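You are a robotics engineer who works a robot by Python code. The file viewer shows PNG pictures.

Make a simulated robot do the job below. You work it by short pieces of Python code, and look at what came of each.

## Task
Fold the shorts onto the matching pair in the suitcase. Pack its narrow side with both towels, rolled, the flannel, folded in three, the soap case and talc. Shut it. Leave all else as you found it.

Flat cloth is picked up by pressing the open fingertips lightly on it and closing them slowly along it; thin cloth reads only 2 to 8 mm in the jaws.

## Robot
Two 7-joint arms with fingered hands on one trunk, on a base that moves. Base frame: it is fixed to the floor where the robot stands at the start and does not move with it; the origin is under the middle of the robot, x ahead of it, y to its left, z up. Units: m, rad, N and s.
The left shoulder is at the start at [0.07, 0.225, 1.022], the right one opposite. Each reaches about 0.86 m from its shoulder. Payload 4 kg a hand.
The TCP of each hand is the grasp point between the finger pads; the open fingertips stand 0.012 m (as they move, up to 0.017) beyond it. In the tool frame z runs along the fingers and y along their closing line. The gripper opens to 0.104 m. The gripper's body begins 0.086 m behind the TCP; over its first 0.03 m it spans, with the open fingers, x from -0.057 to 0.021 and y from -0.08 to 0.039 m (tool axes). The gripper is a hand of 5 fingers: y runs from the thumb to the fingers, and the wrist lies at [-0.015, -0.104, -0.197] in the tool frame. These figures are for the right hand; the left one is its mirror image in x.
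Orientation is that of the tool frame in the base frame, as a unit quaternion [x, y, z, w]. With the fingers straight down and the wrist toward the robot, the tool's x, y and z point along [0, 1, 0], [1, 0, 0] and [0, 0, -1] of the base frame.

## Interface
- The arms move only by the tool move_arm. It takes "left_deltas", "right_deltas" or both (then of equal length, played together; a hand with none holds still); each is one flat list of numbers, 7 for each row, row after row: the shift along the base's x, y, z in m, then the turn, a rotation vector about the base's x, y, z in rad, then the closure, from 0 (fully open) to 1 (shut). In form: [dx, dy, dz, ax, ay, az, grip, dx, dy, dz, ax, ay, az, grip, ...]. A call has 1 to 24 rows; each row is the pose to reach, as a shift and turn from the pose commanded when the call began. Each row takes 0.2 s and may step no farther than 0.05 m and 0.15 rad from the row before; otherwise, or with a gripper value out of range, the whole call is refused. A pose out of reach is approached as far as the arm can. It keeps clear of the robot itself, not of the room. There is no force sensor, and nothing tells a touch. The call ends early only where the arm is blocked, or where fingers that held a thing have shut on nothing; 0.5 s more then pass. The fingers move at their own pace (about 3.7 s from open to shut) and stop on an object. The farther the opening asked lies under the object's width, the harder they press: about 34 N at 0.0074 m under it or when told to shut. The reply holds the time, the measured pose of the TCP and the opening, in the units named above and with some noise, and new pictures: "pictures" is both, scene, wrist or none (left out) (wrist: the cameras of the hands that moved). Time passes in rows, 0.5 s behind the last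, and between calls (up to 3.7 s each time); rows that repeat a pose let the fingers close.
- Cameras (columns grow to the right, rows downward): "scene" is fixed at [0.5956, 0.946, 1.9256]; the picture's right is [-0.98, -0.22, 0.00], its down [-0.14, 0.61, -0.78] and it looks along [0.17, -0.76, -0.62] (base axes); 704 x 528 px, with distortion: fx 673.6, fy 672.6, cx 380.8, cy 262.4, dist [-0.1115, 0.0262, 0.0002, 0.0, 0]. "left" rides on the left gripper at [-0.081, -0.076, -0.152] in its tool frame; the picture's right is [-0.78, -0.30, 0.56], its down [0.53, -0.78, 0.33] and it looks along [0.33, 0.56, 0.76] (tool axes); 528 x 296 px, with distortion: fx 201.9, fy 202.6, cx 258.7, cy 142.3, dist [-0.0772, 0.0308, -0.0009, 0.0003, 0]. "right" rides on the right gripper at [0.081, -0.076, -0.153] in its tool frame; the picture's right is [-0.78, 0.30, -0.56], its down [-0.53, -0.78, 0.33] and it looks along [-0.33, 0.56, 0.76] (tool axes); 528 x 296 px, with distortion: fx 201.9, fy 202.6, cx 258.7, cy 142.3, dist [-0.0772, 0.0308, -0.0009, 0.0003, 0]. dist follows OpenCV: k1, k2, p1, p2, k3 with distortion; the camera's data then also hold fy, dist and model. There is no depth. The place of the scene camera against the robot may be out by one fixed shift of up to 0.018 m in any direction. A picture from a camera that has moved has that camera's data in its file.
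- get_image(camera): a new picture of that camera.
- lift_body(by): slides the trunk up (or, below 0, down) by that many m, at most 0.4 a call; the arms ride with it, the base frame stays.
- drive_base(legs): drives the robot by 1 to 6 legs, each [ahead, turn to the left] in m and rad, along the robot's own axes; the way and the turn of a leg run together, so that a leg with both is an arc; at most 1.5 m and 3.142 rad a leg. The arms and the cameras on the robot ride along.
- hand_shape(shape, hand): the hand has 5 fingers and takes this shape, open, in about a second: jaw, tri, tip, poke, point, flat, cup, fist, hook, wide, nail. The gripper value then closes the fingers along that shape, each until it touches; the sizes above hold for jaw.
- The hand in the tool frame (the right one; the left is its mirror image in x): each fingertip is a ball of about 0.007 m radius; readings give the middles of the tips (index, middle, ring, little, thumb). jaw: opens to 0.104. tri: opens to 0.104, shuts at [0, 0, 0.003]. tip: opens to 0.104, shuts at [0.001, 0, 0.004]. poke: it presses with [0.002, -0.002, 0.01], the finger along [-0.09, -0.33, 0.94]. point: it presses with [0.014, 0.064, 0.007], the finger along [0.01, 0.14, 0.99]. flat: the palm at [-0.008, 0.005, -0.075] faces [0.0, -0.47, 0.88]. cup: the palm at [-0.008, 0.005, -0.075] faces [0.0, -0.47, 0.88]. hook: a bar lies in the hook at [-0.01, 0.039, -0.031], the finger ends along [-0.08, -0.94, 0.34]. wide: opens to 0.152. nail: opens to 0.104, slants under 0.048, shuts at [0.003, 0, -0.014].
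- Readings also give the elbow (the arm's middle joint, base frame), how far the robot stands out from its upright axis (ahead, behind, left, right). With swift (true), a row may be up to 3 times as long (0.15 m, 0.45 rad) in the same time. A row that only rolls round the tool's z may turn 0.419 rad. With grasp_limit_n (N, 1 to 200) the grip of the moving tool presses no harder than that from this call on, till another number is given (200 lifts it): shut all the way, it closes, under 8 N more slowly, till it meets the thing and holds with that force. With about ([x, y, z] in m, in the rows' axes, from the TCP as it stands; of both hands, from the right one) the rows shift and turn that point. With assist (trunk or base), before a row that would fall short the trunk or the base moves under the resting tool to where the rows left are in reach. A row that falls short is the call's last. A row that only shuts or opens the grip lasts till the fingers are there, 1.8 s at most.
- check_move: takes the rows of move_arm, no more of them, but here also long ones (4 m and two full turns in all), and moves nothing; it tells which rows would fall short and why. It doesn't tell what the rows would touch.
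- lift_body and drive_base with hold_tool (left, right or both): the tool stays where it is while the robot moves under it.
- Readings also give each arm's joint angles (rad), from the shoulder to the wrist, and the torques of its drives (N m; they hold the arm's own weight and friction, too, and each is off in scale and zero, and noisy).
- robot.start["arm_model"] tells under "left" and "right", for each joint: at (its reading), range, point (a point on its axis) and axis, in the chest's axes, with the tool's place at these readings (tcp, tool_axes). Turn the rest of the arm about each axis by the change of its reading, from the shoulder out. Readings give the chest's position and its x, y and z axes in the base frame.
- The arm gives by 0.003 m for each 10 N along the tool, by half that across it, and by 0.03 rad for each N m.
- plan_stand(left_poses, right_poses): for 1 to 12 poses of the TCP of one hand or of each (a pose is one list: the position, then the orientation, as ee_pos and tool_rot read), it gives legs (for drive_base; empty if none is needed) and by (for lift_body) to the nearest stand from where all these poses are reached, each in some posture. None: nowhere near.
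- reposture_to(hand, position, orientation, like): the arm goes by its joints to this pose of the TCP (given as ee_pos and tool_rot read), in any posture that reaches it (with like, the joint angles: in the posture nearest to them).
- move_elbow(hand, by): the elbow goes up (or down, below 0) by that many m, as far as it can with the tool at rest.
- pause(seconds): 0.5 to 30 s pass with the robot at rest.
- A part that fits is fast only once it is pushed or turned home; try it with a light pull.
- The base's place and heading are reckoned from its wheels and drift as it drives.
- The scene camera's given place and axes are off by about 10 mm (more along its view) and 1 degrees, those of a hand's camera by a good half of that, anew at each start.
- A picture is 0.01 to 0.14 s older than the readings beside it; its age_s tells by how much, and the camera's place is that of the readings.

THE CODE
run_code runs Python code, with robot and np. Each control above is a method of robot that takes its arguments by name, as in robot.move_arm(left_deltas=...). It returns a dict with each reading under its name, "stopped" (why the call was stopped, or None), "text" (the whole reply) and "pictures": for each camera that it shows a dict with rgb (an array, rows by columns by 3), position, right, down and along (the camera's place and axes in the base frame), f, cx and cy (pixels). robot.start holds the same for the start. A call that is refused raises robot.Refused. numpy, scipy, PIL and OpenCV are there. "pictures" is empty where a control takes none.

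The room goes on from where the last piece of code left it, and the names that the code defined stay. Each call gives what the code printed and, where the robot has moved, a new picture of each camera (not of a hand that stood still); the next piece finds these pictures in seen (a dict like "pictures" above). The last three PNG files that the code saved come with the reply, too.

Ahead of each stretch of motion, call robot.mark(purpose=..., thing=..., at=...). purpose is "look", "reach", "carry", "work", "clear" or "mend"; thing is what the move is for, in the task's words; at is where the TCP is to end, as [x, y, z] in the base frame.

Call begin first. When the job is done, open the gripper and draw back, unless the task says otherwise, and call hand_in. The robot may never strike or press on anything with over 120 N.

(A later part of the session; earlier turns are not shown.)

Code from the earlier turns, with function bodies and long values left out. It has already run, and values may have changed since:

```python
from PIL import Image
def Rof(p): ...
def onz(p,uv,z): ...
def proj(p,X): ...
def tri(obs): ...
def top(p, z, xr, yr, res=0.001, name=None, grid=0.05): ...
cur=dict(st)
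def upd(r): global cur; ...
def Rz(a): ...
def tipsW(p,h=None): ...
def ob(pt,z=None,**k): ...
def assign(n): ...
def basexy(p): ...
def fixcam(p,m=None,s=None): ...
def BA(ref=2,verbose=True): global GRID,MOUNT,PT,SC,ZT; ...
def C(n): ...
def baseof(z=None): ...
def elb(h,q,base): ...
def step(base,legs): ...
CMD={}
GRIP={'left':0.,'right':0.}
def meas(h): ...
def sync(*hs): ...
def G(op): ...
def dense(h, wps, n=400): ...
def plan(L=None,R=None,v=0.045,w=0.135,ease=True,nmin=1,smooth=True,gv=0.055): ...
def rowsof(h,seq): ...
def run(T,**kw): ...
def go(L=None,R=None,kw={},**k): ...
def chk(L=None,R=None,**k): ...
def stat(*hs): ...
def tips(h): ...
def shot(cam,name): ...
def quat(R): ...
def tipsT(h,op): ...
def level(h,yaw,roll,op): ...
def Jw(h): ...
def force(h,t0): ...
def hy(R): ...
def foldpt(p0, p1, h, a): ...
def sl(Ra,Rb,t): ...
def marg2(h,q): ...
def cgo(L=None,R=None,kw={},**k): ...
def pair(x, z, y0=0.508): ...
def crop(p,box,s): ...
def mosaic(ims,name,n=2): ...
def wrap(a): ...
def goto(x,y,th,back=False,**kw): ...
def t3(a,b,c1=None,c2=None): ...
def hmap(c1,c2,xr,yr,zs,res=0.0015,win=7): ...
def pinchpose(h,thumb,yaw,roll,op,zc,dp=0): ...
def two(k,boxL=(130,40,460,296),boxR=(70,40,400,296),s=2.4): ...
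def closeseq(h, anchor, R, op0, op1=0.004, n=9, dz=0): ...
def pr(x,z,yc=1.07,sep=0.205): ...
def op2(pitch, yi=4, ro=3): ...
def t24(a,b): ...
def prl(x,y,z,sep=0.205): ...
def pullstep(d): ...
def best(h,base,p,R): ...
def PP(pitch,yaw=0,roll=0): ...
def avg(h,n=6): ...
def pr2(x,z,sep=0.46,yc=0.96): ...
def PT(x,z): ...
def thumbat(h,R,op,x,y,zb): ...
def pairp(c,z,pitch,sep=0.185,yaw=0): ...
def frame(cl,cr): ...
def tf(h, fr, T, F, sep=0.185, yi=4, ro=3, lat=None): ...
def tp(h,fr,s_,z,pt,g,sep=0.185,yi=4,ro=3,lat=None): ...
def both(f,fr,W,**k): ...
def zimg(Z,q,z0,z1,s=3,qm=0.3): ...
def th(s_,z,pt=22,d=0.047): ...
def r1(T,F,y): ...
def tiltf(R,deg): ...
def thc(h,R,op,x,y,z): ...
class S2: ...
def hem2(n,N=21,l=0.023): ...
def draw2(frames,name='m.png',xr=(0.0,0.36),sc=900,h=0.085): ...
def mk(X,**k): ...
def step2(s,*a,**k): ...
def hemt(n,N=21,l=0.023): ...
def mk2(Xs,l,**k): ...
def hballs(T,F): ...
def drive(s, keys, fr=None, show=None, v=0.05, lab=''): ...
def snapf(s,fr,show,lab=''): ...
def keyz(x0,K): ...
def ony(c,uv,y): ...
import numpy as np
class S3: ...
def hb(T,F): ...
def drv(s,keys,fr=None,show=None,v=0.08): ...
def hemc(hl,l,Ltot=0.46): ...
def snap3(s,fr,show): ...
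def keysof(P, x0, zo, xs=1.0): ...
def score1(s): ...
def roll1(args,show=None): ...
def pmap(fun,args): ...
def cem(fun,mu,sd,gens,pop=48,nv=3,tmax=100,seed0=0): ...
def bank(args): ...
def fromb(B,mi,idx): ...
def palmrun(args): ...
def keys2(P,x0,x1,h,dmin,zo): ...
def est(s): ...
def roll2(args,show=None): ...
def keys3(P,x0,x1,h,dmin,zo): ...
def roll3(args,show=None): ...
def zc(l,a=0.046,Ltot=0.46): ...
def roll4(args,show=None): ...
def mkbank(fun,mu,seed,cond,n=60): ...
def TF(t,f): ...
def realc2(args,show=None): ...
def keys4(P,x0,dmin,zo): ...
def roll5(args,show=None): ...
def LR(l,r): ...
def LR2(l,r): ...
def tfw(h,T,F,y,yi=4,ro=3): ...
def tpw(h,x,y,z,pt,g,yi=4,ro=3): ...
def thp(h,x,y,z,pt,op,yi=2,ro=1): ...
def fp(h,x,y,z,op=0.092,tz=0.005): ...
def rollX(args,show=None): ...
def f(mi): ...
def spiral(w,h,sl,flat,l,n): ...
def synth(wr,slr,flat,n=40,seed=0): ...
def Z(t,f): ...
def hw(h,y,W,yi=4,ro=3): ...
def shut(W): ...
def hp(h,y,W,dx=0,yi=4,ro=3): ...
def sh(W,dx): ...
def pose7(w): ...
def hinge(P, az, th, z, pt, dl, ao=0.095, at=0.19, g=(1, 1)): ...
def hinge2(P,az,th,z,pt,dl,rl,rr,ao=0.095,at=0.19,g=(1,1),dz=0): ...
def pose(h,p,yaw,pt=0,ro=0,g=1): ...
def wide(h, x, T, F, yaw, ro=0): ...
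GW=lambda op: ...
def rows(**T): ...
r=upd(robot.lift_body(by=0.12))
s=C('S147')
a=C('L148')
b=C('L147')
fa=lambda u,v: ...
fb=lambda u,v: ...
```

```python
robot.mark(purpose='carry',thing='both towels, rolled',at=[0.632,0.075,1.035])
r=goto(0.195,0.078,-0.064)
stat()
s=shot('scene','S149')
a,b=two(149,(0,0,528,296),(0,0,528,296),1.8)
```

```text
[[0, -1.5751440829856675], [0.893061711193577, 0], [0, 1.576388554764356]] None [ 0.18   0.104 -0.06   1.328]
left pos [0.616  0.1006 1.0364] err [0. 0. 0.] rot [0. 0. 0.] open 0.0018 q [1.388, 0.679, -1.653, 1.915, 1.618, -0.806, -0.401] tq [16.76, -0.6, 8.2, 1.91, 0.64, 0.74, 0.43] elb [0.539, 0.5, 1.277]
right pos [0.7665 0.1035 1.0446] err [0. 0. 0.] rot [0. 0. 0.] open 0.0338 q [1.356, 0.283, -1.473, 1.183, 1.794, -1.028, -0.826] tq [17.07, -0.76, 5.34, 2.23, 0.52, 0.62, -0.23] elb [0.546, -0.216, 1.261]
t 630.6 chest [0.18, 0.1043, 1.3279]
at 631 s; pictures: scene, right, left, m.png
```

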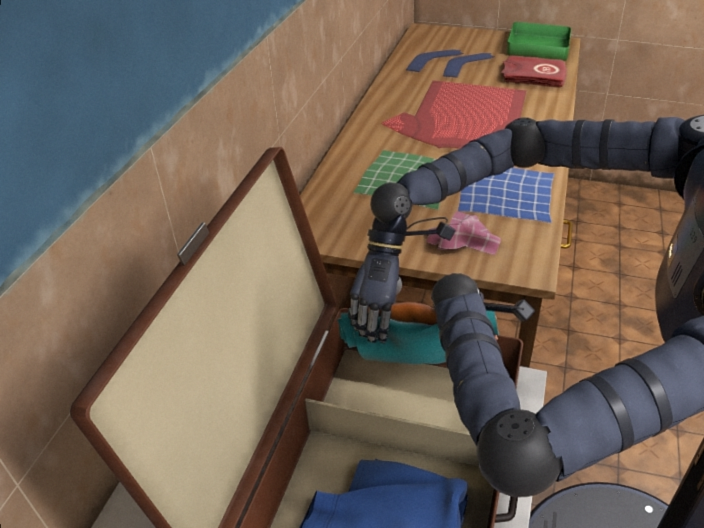

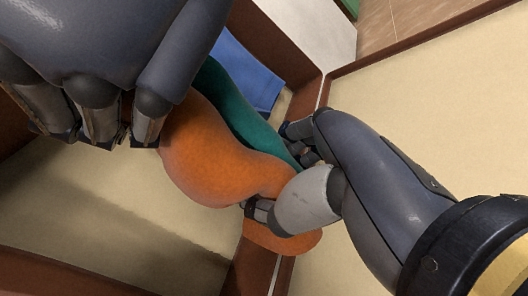

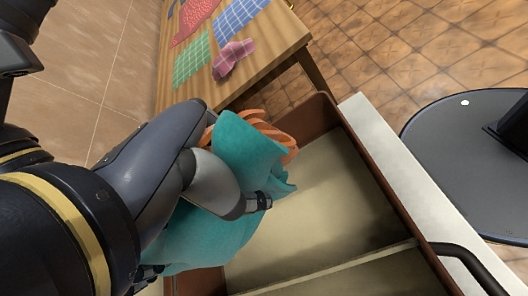

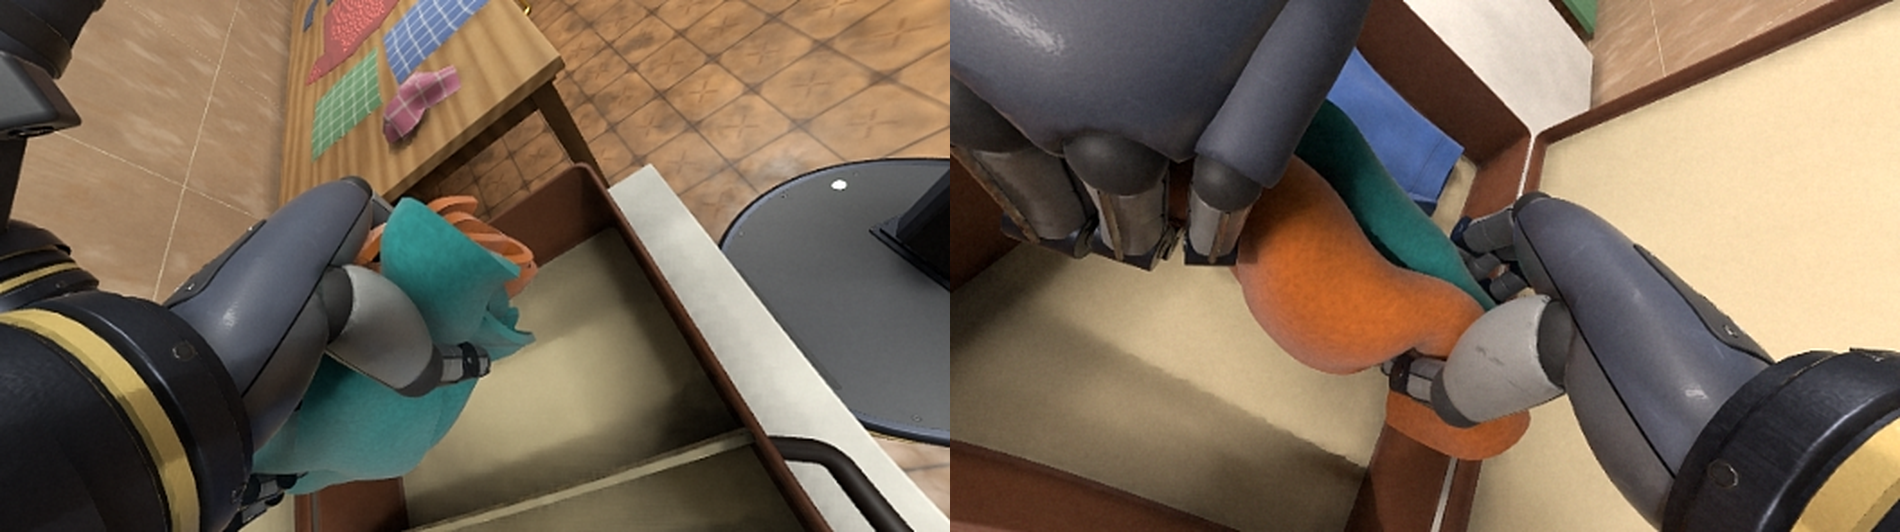

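```python
a=C('L149');b=C('R149')
mosaic([top(a,0.92,(0.45,1.0),(-0.15,0.35),0.0007),top(b,0.92,(0.45,1.0),(-0.15,0.35),0.0007),top(a,0.812,(0.45,1.0),(-0.15,0.35),0.0007),top(b,0.812,(0.45,1.0),(-0.15,0.35),0.0007)],'m.png')
Image.fromarray(crop(C('S149'),(300,230,560,460),4)).save('s.png')
print(tips('left'),tips('right'))
```

```text
[[0.6035 0.098  1.0325]
 [0.6273 0.0969 1.0317]
 [0.6431 0.0961 1.0356]
 [0.6589 0.0934 1.0481]
 [0.6212 0.1296 1.0318]] [[0.7633 0.1309 1.0408]
 [0.7784 0.1291 1.0401]
 [0.7949 0.1256 1.0453]
 [0.8087 0.1259 1.0581]
 [0.7598 0.0846 1.0431]]
at 631 s; pictures: m.png, s.png
```

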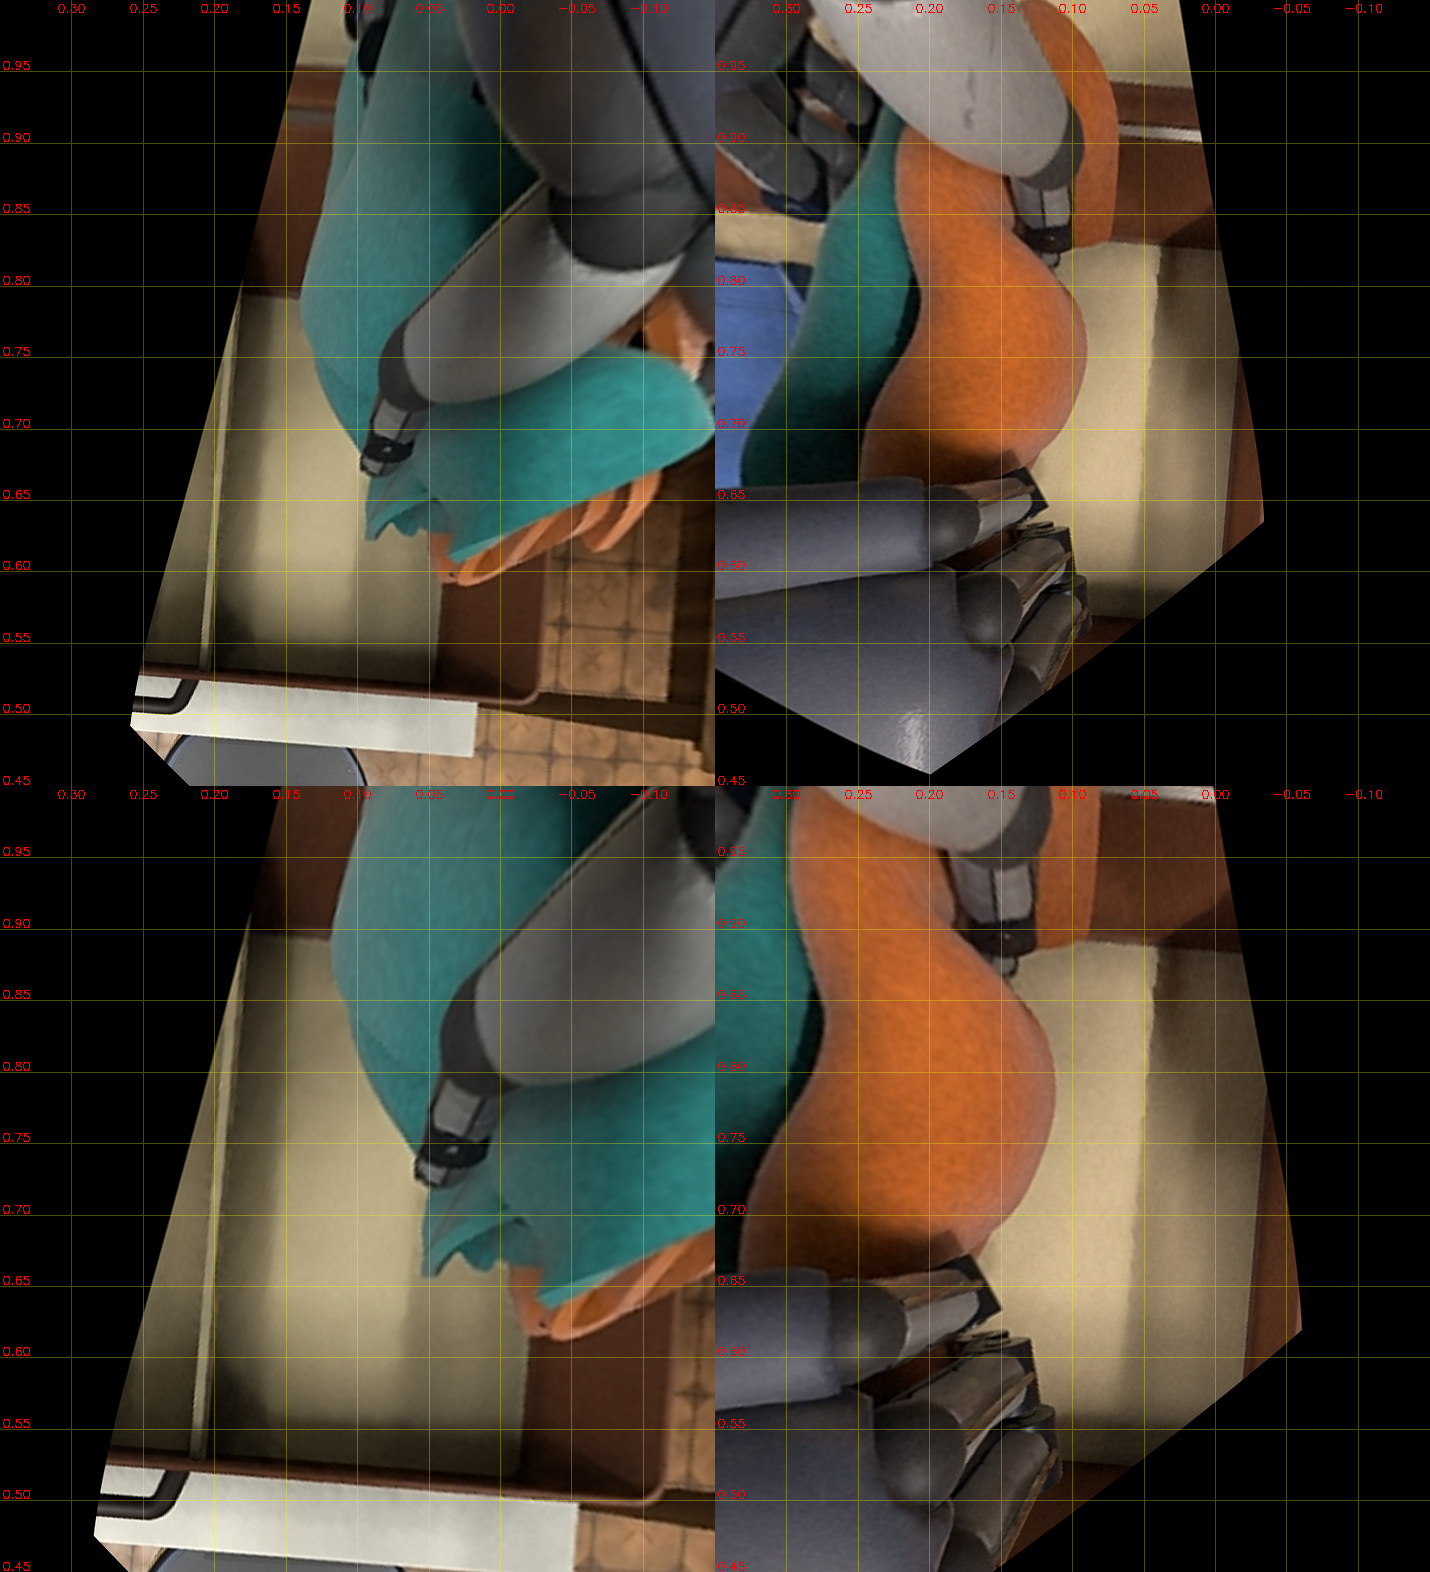

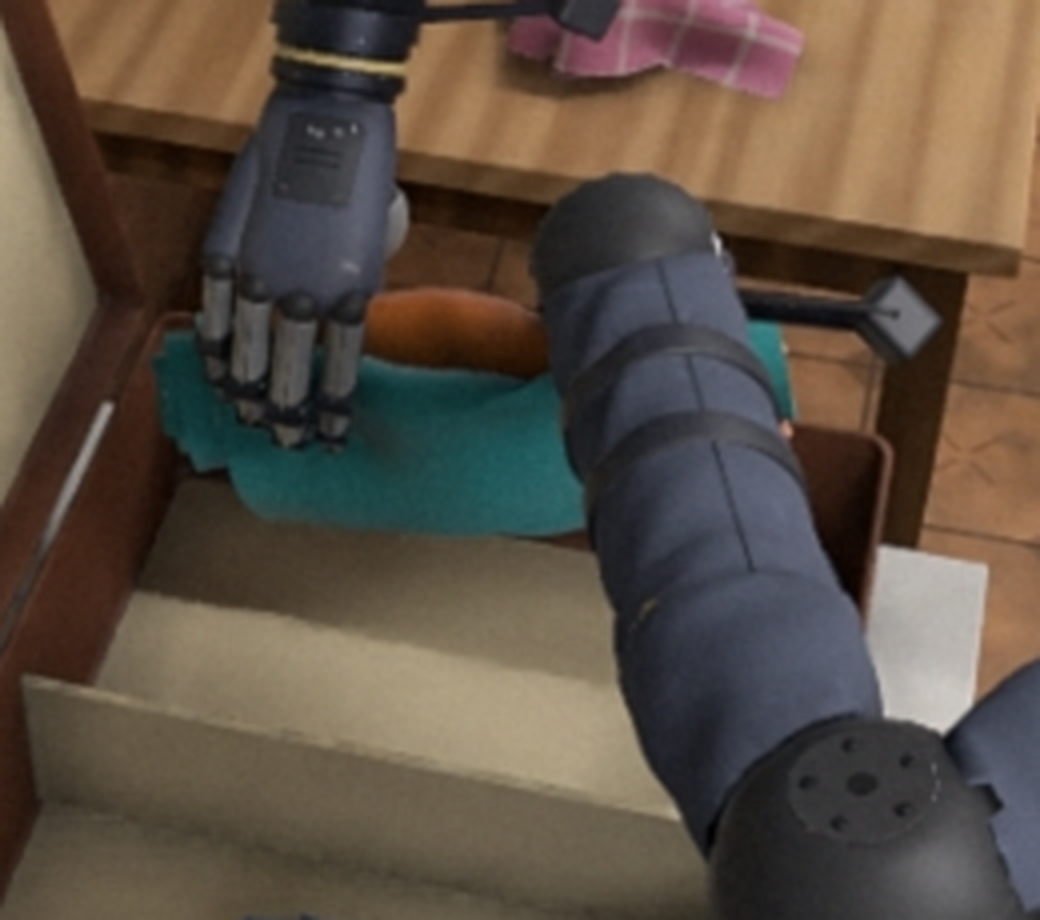

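```python
s=C('S149');T=tips('right')
print(proj(s,T))
f=lambda u,v:(300+u/4-0.4,230+v/4-0.4)
p0=ony(s,f(335,440),0.131);print('index',p0,T[0]);off=T[0]-p0
for uv in [(450,533),(270,520),(580,528),(450,365),(160,350),(200,468)]:
    print(uv,ony(s,f(*uv),0.135)+off,ony(s,f(*uv),0.11)+off)
pl,Rl=CMD['left'];pr,Rr=CMD['right']
Q=Rz(-0.03)
L1=(np.array([0.624,0.0755,0.875]),Q@Rl,1.0);R1=(np.array([0.7745,0.073,0.883]),Q@Rr,1.0)
L2=(np.array([0.624,0.0755,0.835]),Q@Rl,1.0);R2=(np.array([0.7745,0.073,0.845]),Q@Rr,1.0)
chk(L=[L1,L2],R=[R1,R2]);print(GRIP)
```

```text
[[387.9279 357.7385]
 [379.9281 355.981 ]
 [371.4186 351.1303]
 [363.804  345.0946]
 [395.1086 339.1971]]
index [0.7718 0.131  1.0851] [0.7633 0.1309 1.0408]
(450, 533) [0.7102 0.1349 0.9979] [0.714  0.1099 0.9707]
(270, 520) [0.7923 0.1349 0.9873] [0.7987 0.1099 0.9598]
(580, 528) [0.653  0.1349 1.0143] [0.6551 0.1099 0.9876]
(450, 365) [0.7133 0.1349 1.1002] [0.7172 0.1099 1.0761]
(160, 350) [0.8398 0.1349 1.0829] [0.8476 0.1099 1.0583]
(200, 468) [0.8241 0.1349 1.0137] [0.8314 0.1099 0.987 ]
6 rows: every row is in reach
left fingertips at the last pose, as now bent (base frame): [[0.611, 0.073, 0.831], [0.635, 0.071, 0.83], [0.651, 0.07, 0.833], [0.666, 0.067, 0.847], [0.628, 0.104, 0.83]]
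right fingertips at the last pose, as now bent (base frame): [[0.771, 0.1, 0.841], [0.787, 0.098, 0.841], [0.803, 0.095, 0.846], [0.817, 0.094, 0.858], [0.766, 0.055, 0.843]]
{'left': np.float64(1.0), 'right': np.float64(1.0)}
at 633 s; pictures: scene
```

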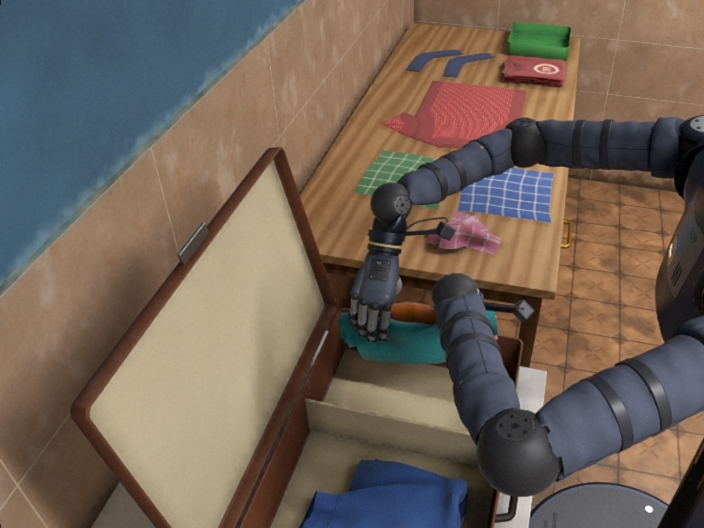

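```python
robot.mark(purpose='carry',thing='both towels, rolled',at=[0.624,0.0755,0.842])
L0=(np.array([0.623,0.078,0.98]),Q@Rl,1.0);R0=(np.array([0.7735,0.076,0.988]),Q@Rr,1.0)
L2=(np.array([0.624,0.0755,0.842]),Q@Rl,1.0);R2=(np.array([0.7745,0.073,0.851]),Q@Rr,1.0)
cgo(L=[L0,L2],R=[R0,R2],v=0.022)
stat()
a,b=two(150,(0,0,528,296),(0,0,528,296),1.8)
Image.fromarray(crop(shot('scene','S150'),(300,230,560,460),4)).save('s.png')
```

```text
left pos [0.6235 0.075  0.8417] err [-0.5 -0.5 -0.3] rot [-0.     0.002 -0.01 ] open 0.0018 q [1.044, 0.459, -1.74, 1.468, 1.599, -0.586, -0.766] tq [16.35, -0.66, 7.06, 3.07, 0.67, 0.68, 0.42] elb [0.532, 0.437, 1.172]
right pos [0.7747 0.0725 0.8505] err [ 0.2 -0.5 -0.5] rot [ 0.005 -0.002 -0.006] open 0.0338 q [1.037, 0.141, -1.431, 0.728, 1.805, -0.88, -1.269] tq [17.13, -2.16, 3.28, 4.68, 0.59, 0.28, -0.1] elb [0.519, -0.169, 1.163]
t 635.9 chest [0.18, 0.1042, 1.3279]
at 637 s; pictures: scene, right, left, m.png, s.png
```

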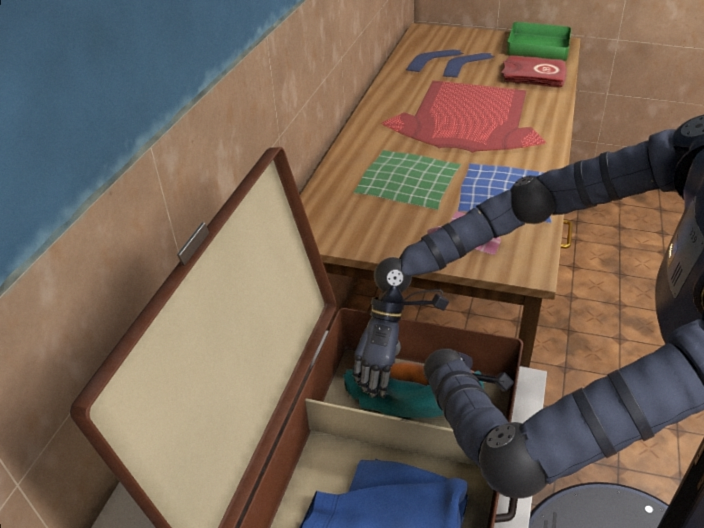

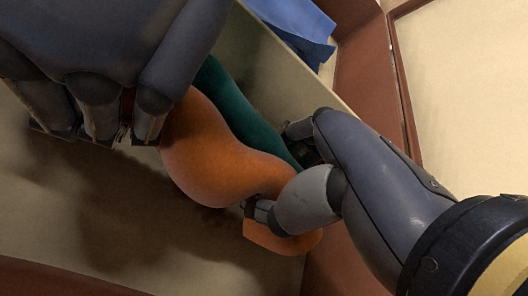

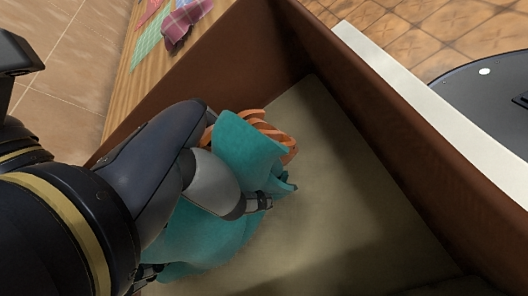

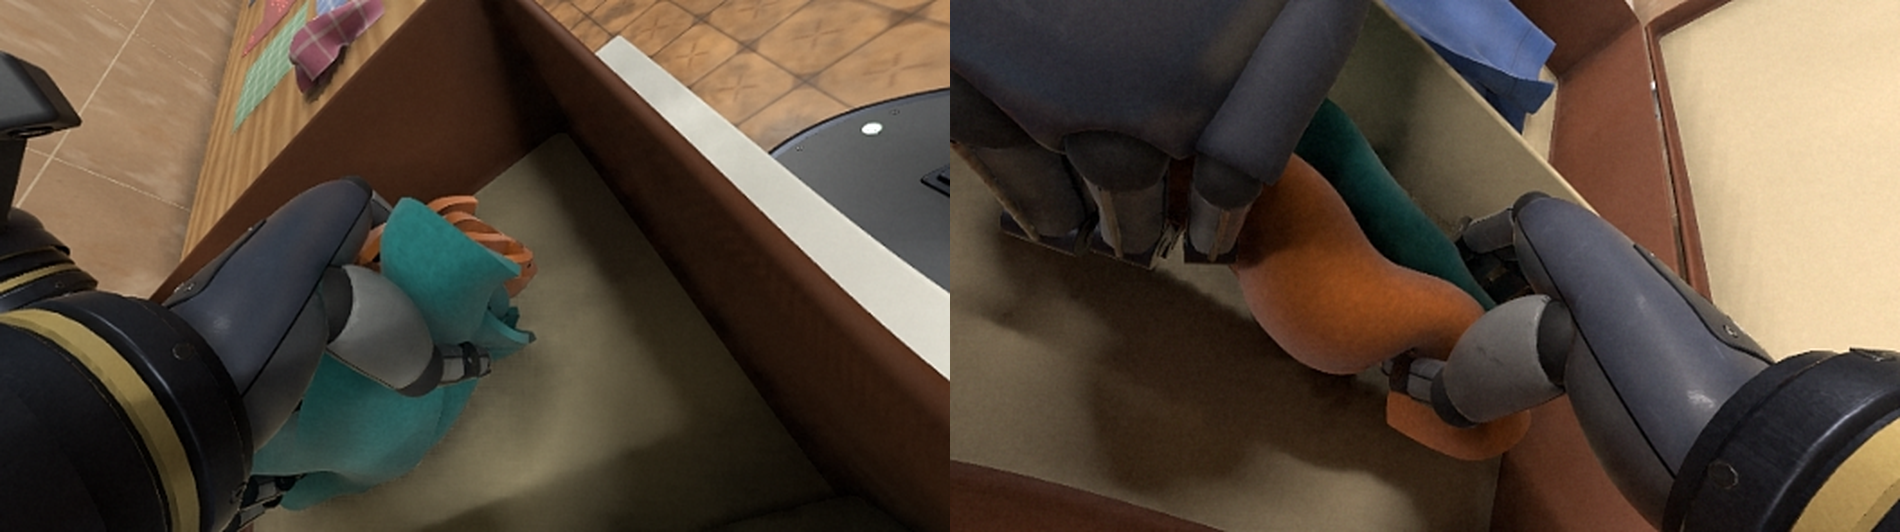

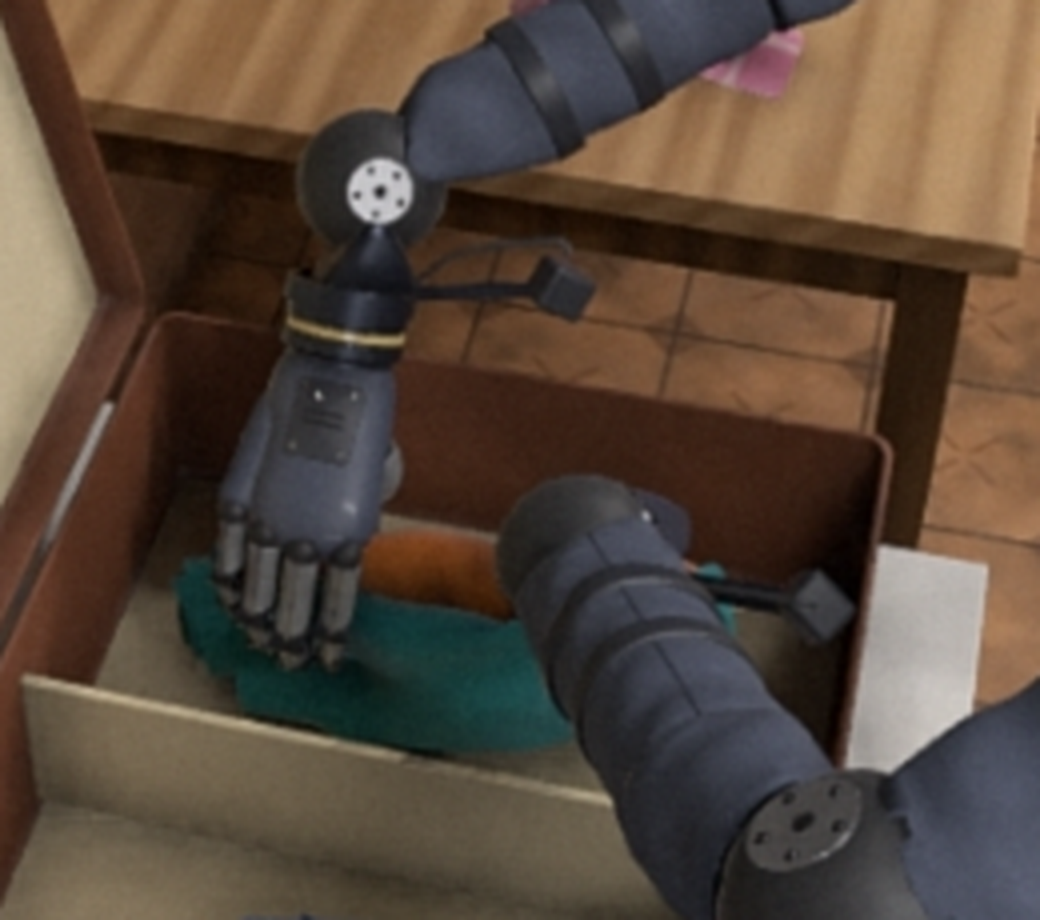

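```python
robot.mark(purpose='clear',thing='both towels, rolled',at=[0.624,0.087,0.836])
L3=(np.array([0.624,0.0765,0.834]),Q@Rl,1.0);R3=(np.array([0.7745,0.073,0.845]),Q@Rr,1.0)
rows(L=[L3],R=[R3])
L4=(np.array([0.624,0.087,0.836]),Q@Rl,GW(0.14));R4=(np.array([0.7745,0.077,0.845]),Q@Rr,GW(0.14))
go(L=[L4],R=[R4],gv=0.05)
stat()
a,b=two(151,(0,0,528,296),(0,0,528,296),1.8)
Image.fromarray(crop(shot('scene','S151'),(300,230,560,460),4)).save('s.png')
```

```text
left pos [0.624  0.0862 0.8363] err [ 0.  -0.8  0.3] rot [-0.    -0.    -0.002] open 0.141 q [1.03, 0.483, -1.731, 1.468, 1.602, -0.585, -0.791] tq [16.71, -0.51, 7.22, 2.64, 0.56, 0.55, 0.26] elb [0.528, 0.445, 1.17]
right pos [0.7744 0.0767 0.8447] err [-0.1 -0.3 -0.3] rot [ 0.002 -0.004  0.   ] open 0.141 q [1.028, 0.119, -1.424, 0.691, 1.803, -0.88, -1.292] tq [16.42, -2.22, 2.93, 4.19, 0.74, 0.18, -0.02] elb [0.518, -0.161, 1.16]
t 665.8 chest [0.1798, 0.1042, 1.3279]
at 666 s; pictures: scene, right, left, m.png, s.png
```

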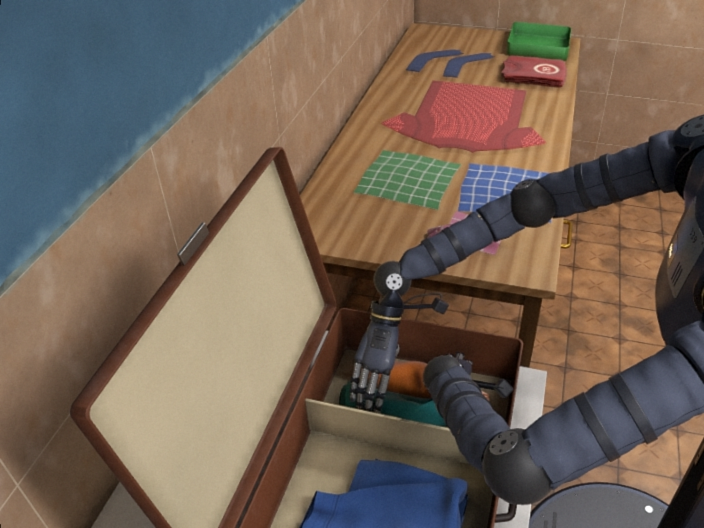

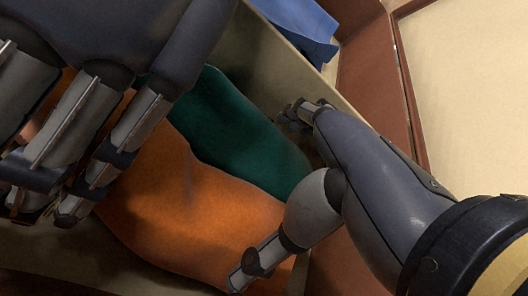

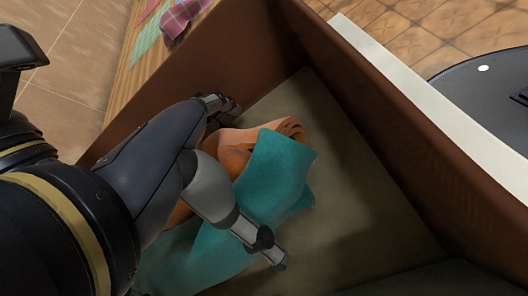

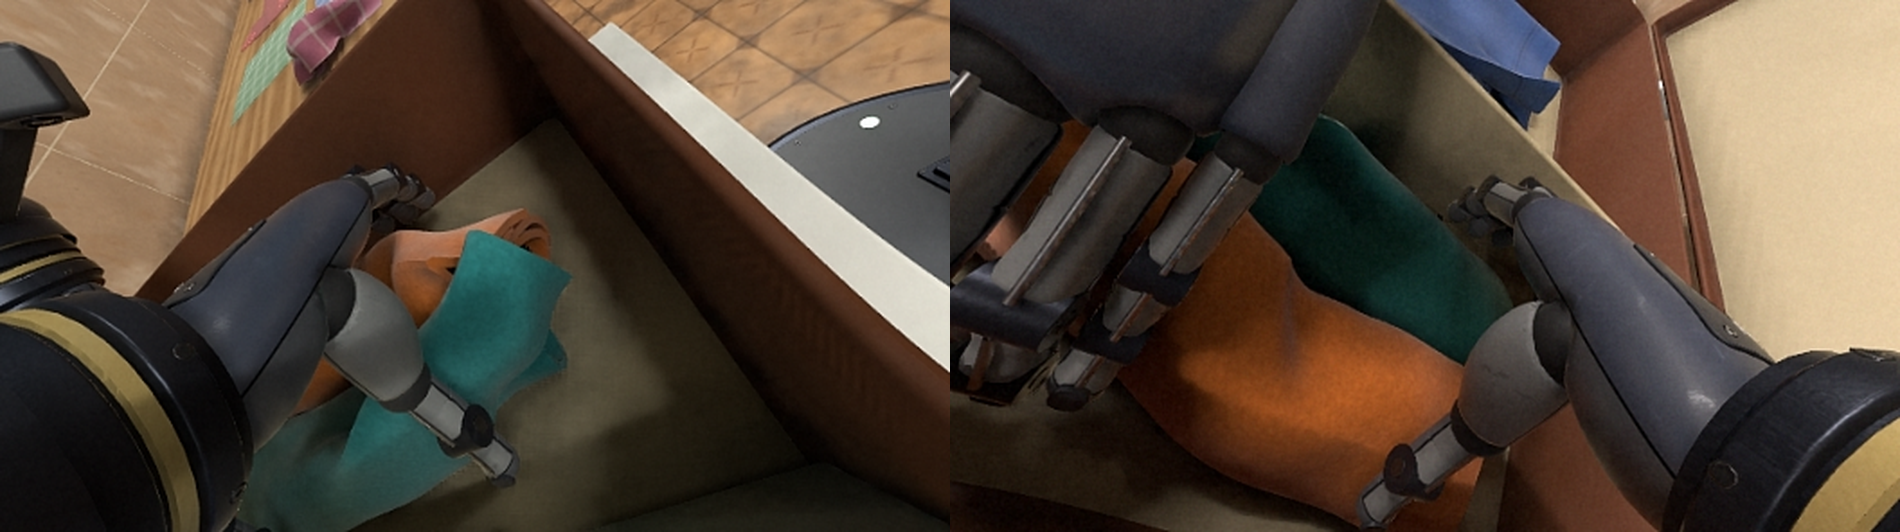

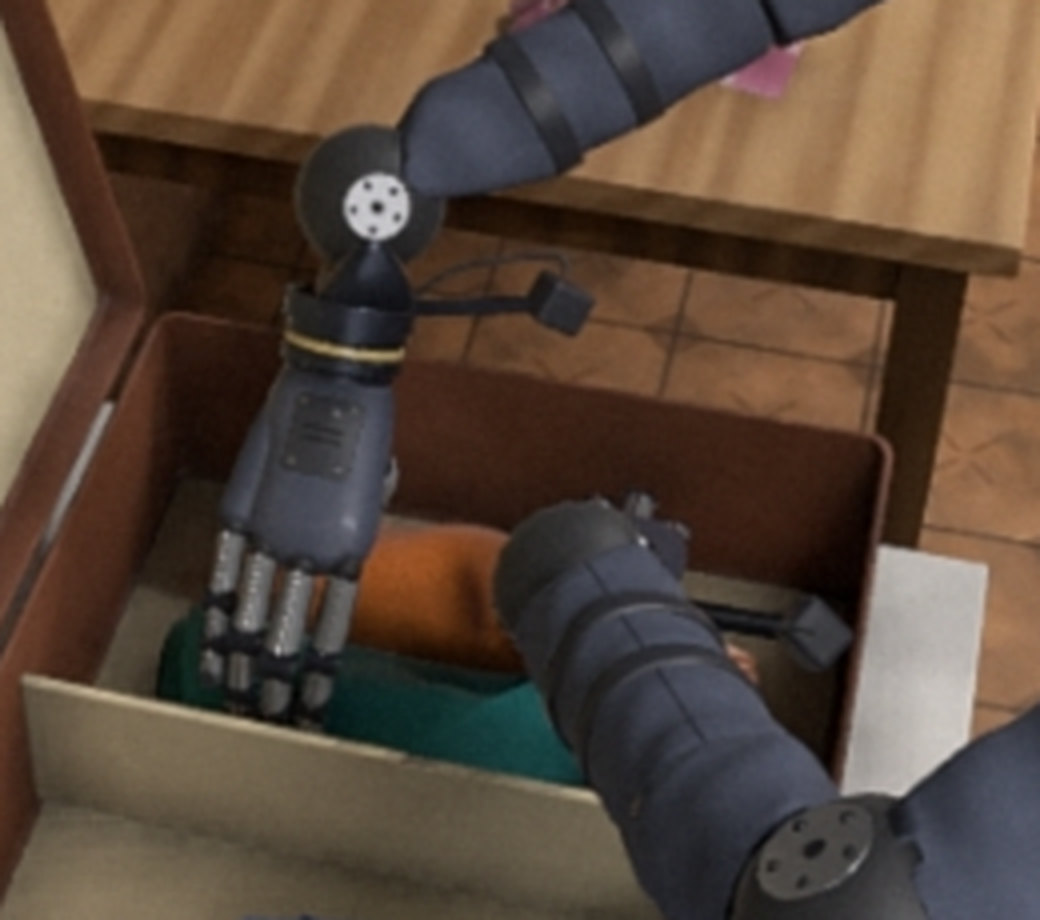

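```python
robot.mark(purpose='clear',thing='both towels, rolled',at=[0.624,0.087,1.0])
go(L=[(np.array([0.624,0.087,1.0]),Q@Rl,GW(0.14))],R=[(np.array([0.7745,0.077,1.005]),Q@Rr,GW(0.14))],v=0.03)
a,b=two(152,(0,0,528,296),(0,0,528,296),1.8)
Image.fromarray(crop(shot('scene','S152'),(300,230,560,460),4)).save('s.png')
mosaic([top(a,0.84,(0.48,0.95),(-0.08,0.26),0.0006),top(b,0.84,(0.48,0.95),(-0.08,0.26),0.0006)],'t.png')
```

```text
at 668 s; pictures: scene, right, left, m.png, s.png, t.png
```

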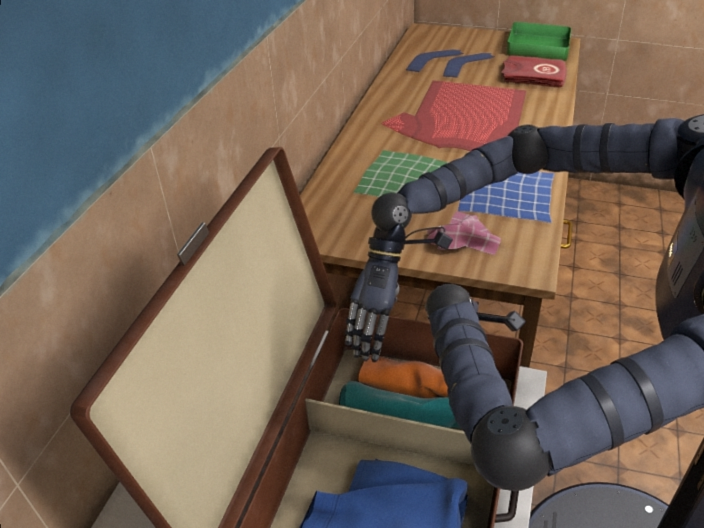

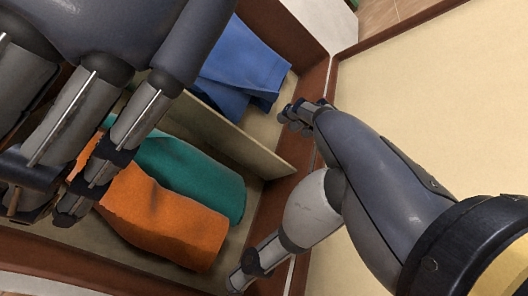

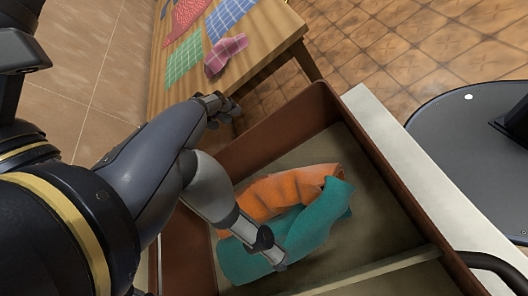

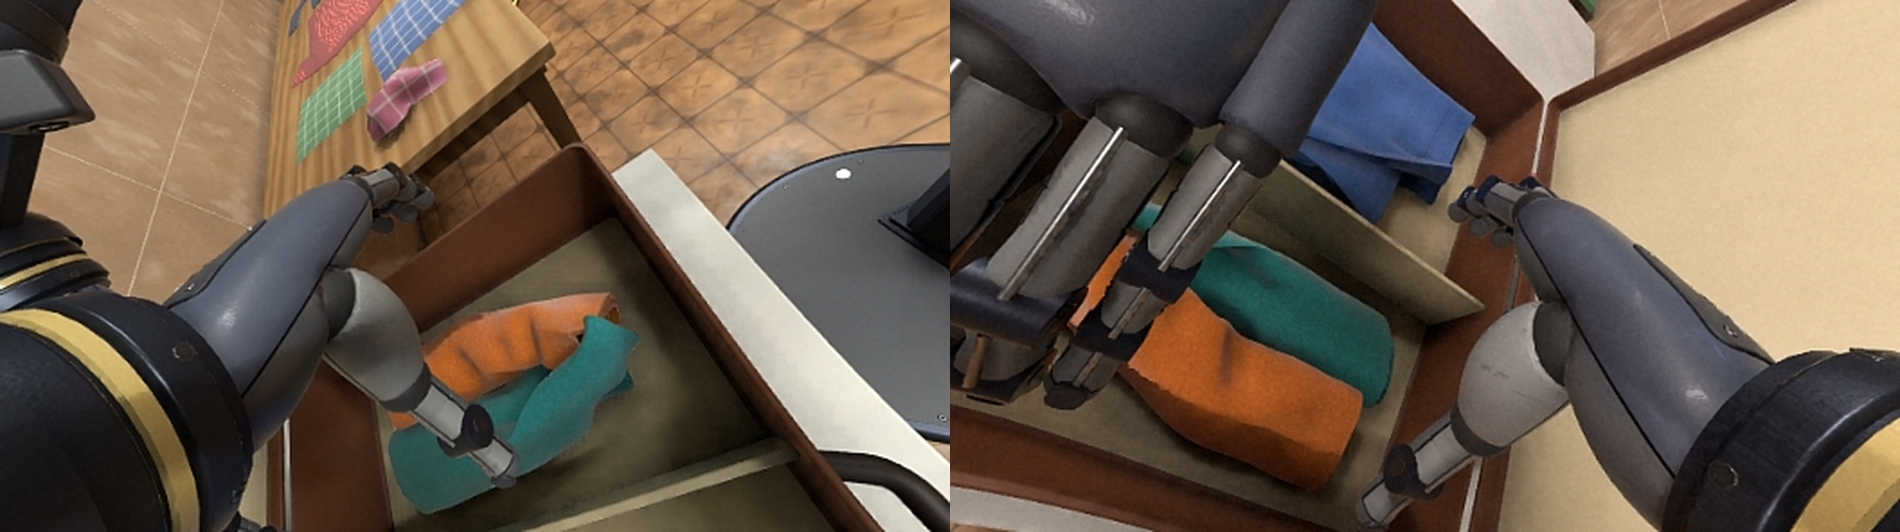

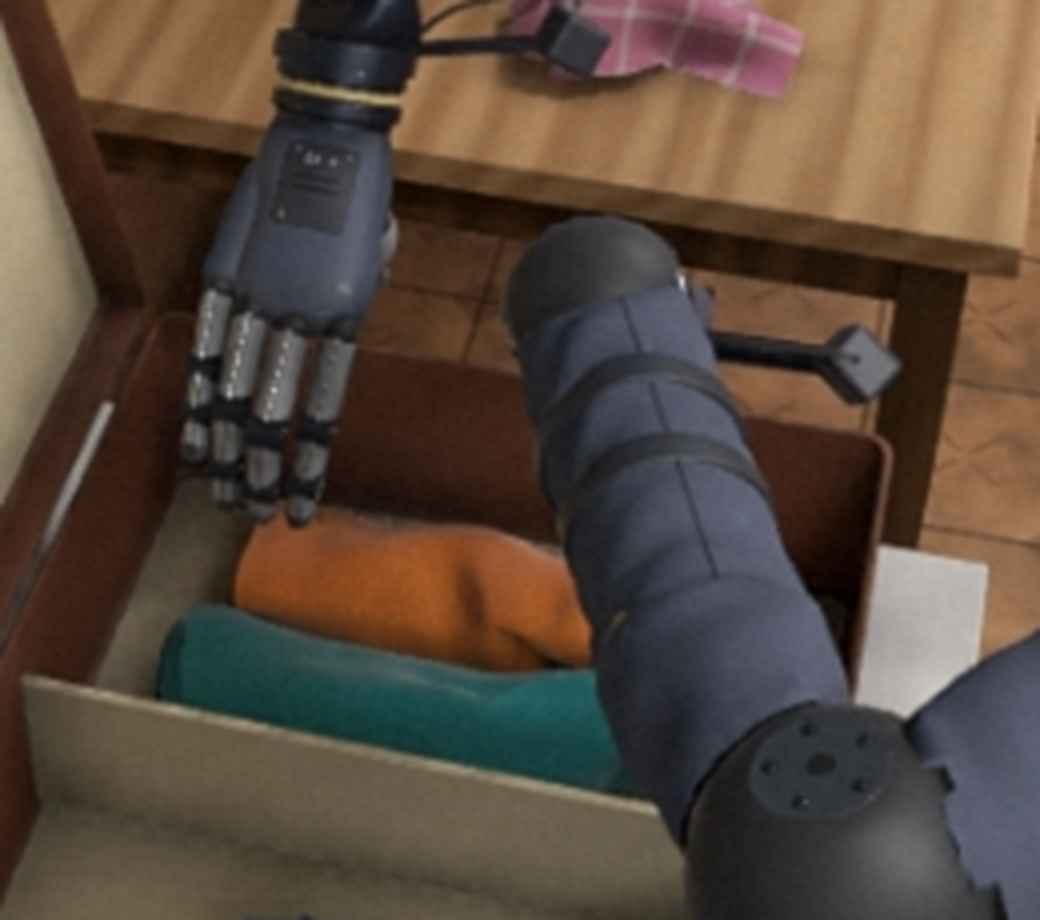

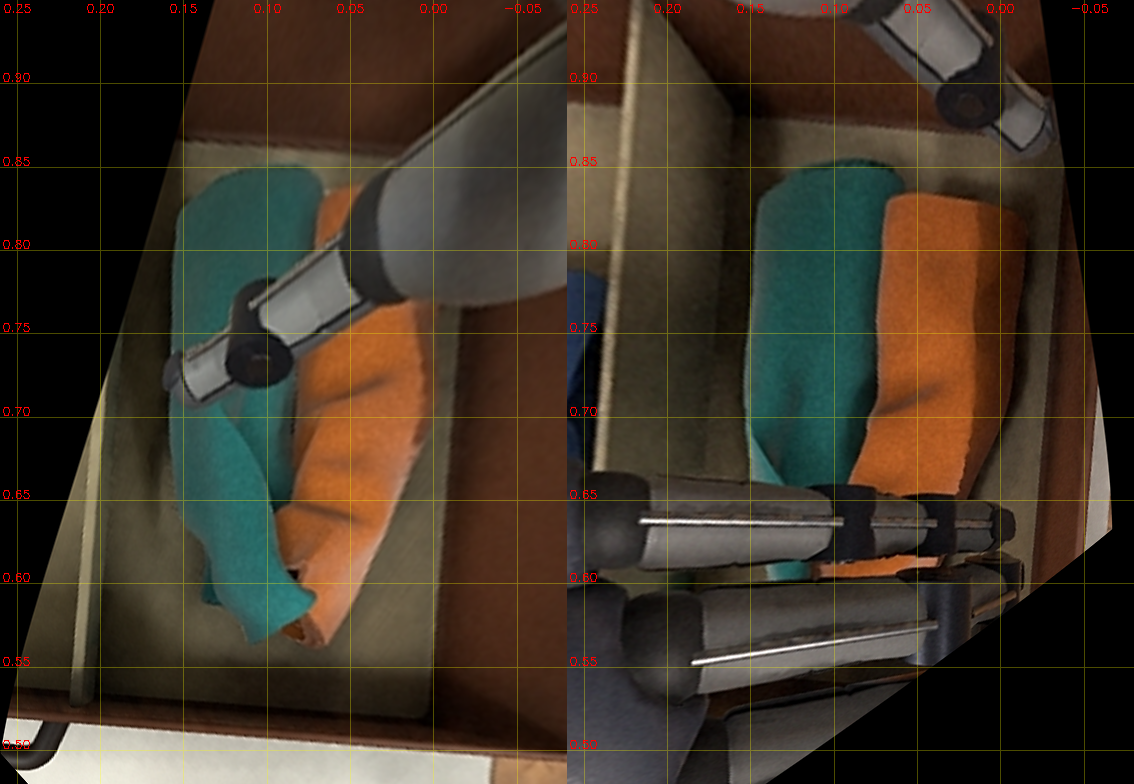

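```python
def br(im,g=0.7): return (255*(im/255.)**g).astype(np.uint8)
mosaic([br(crop(C('L152'),(205,140,375,296),5.5)),br(crop(C('L151'),(170,100,340,256),5.5))],'m.png')
a=C('L152');c=C('L151')
```

```text
at 668 s; pictures: m.png
```

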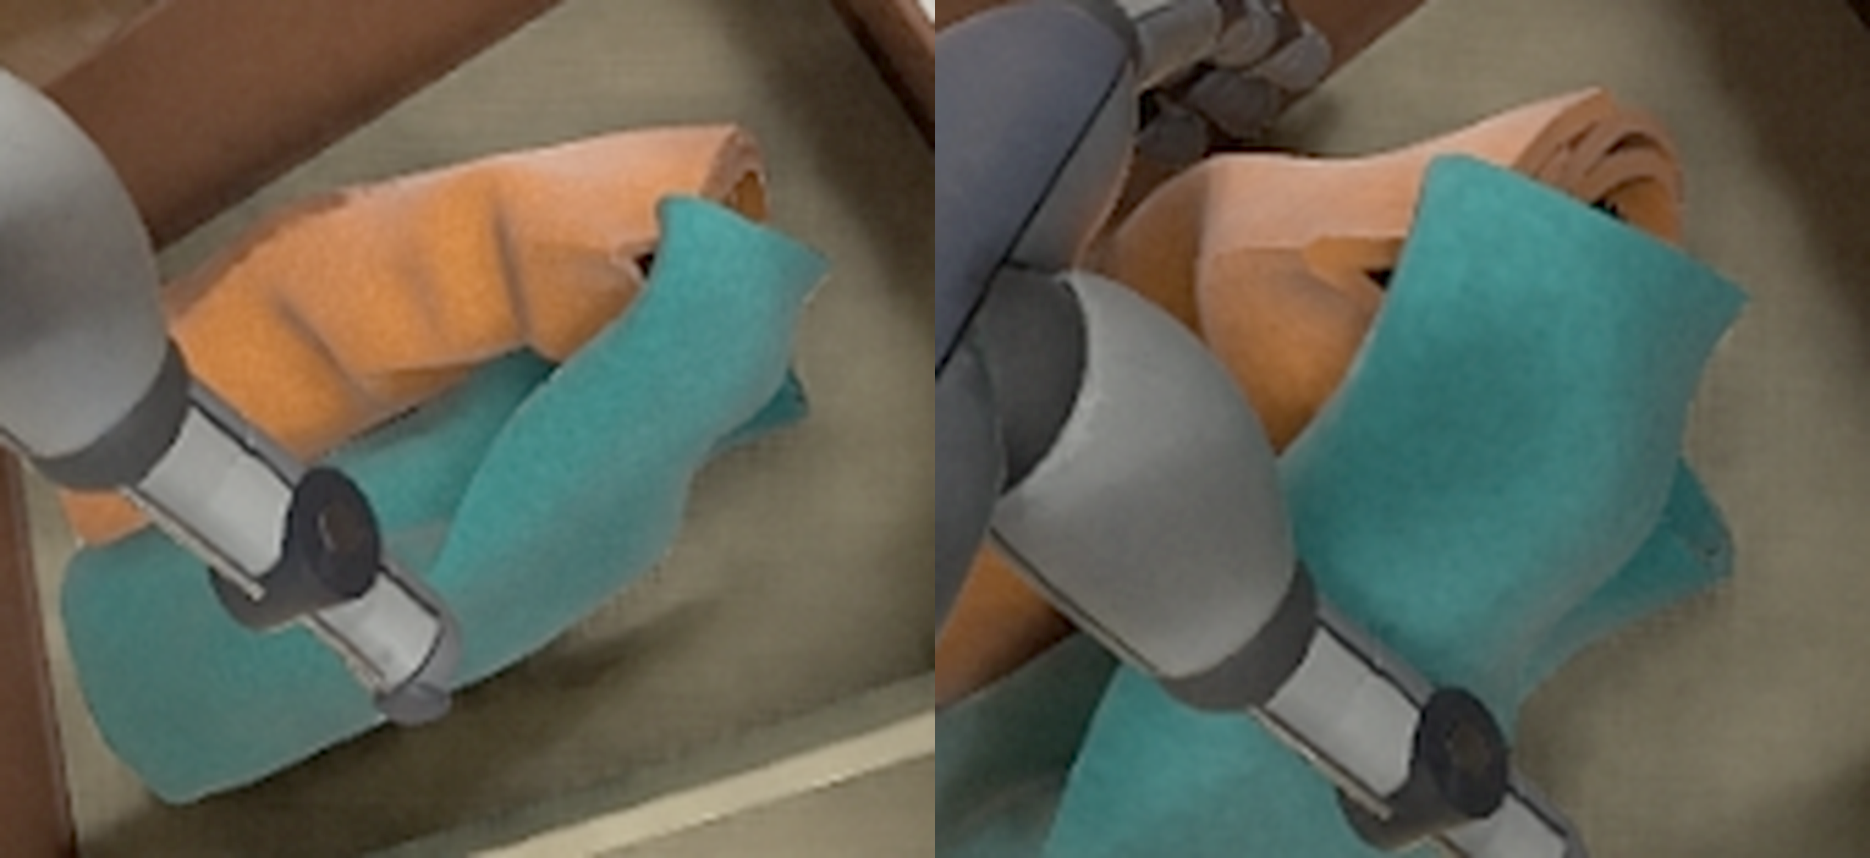

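```python
import linecache
ks=[k for k in linecache.cache if not k.startswith('/usr') and 'site-packages' not in k]
print(len(ks),ks[:3],ks[-3:])
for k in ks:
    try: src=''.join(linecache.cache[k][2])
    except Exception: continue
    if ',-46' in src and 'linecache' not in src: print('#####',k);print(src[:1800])
```

```text
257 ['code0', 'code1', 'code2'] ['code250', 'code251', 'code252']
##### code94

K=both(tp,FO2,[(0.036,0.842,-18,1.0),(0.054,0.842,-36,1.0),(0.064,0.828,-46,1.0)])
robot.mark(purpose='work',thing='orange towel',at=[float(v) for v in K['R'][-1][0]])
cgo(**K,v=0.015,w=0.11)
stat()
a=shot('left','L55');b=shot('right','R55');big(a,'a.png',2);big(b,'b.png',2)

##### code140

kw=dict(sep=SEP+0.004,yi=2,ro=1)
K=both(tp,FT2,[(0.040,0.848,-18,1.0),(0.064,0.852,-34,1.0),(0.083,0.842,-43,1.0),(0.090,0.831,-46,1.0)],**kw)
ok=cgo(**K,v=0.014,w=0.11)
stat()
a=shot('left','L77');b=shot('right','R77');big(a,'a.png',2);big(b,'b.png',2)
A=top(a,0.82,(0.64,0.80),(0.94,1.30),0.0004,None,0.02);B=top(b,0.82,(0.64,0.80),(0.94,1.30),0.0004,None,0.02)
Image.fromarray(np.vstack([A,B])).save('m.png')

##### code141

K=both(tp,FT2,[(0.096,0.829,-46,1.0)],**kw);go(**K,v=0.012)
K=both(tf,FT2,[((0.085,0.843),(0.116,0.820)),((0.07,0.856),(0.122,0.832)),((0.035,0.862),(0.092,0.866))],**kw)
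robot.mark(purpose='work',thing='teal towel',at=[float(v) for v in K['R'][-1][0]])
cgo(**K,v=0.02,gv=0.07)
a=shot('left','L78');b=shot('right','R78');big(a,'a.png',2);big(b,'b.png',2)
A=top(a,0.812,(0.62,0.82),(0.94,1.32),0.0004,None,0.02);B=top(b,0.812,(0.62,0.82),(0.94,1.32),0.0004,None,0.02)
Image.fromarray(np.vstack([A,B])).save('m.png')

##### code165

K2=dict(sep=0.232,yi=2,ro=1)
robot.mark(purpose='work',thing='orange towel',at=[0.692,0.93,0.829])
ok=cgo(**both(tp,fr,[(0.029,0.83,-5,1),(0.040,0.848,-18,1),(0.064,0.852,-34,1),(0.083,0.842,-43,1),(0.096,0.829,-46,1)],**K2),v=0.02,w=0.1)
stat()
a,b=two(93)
at 668 s; pictures: none, as the robot has not moved
```

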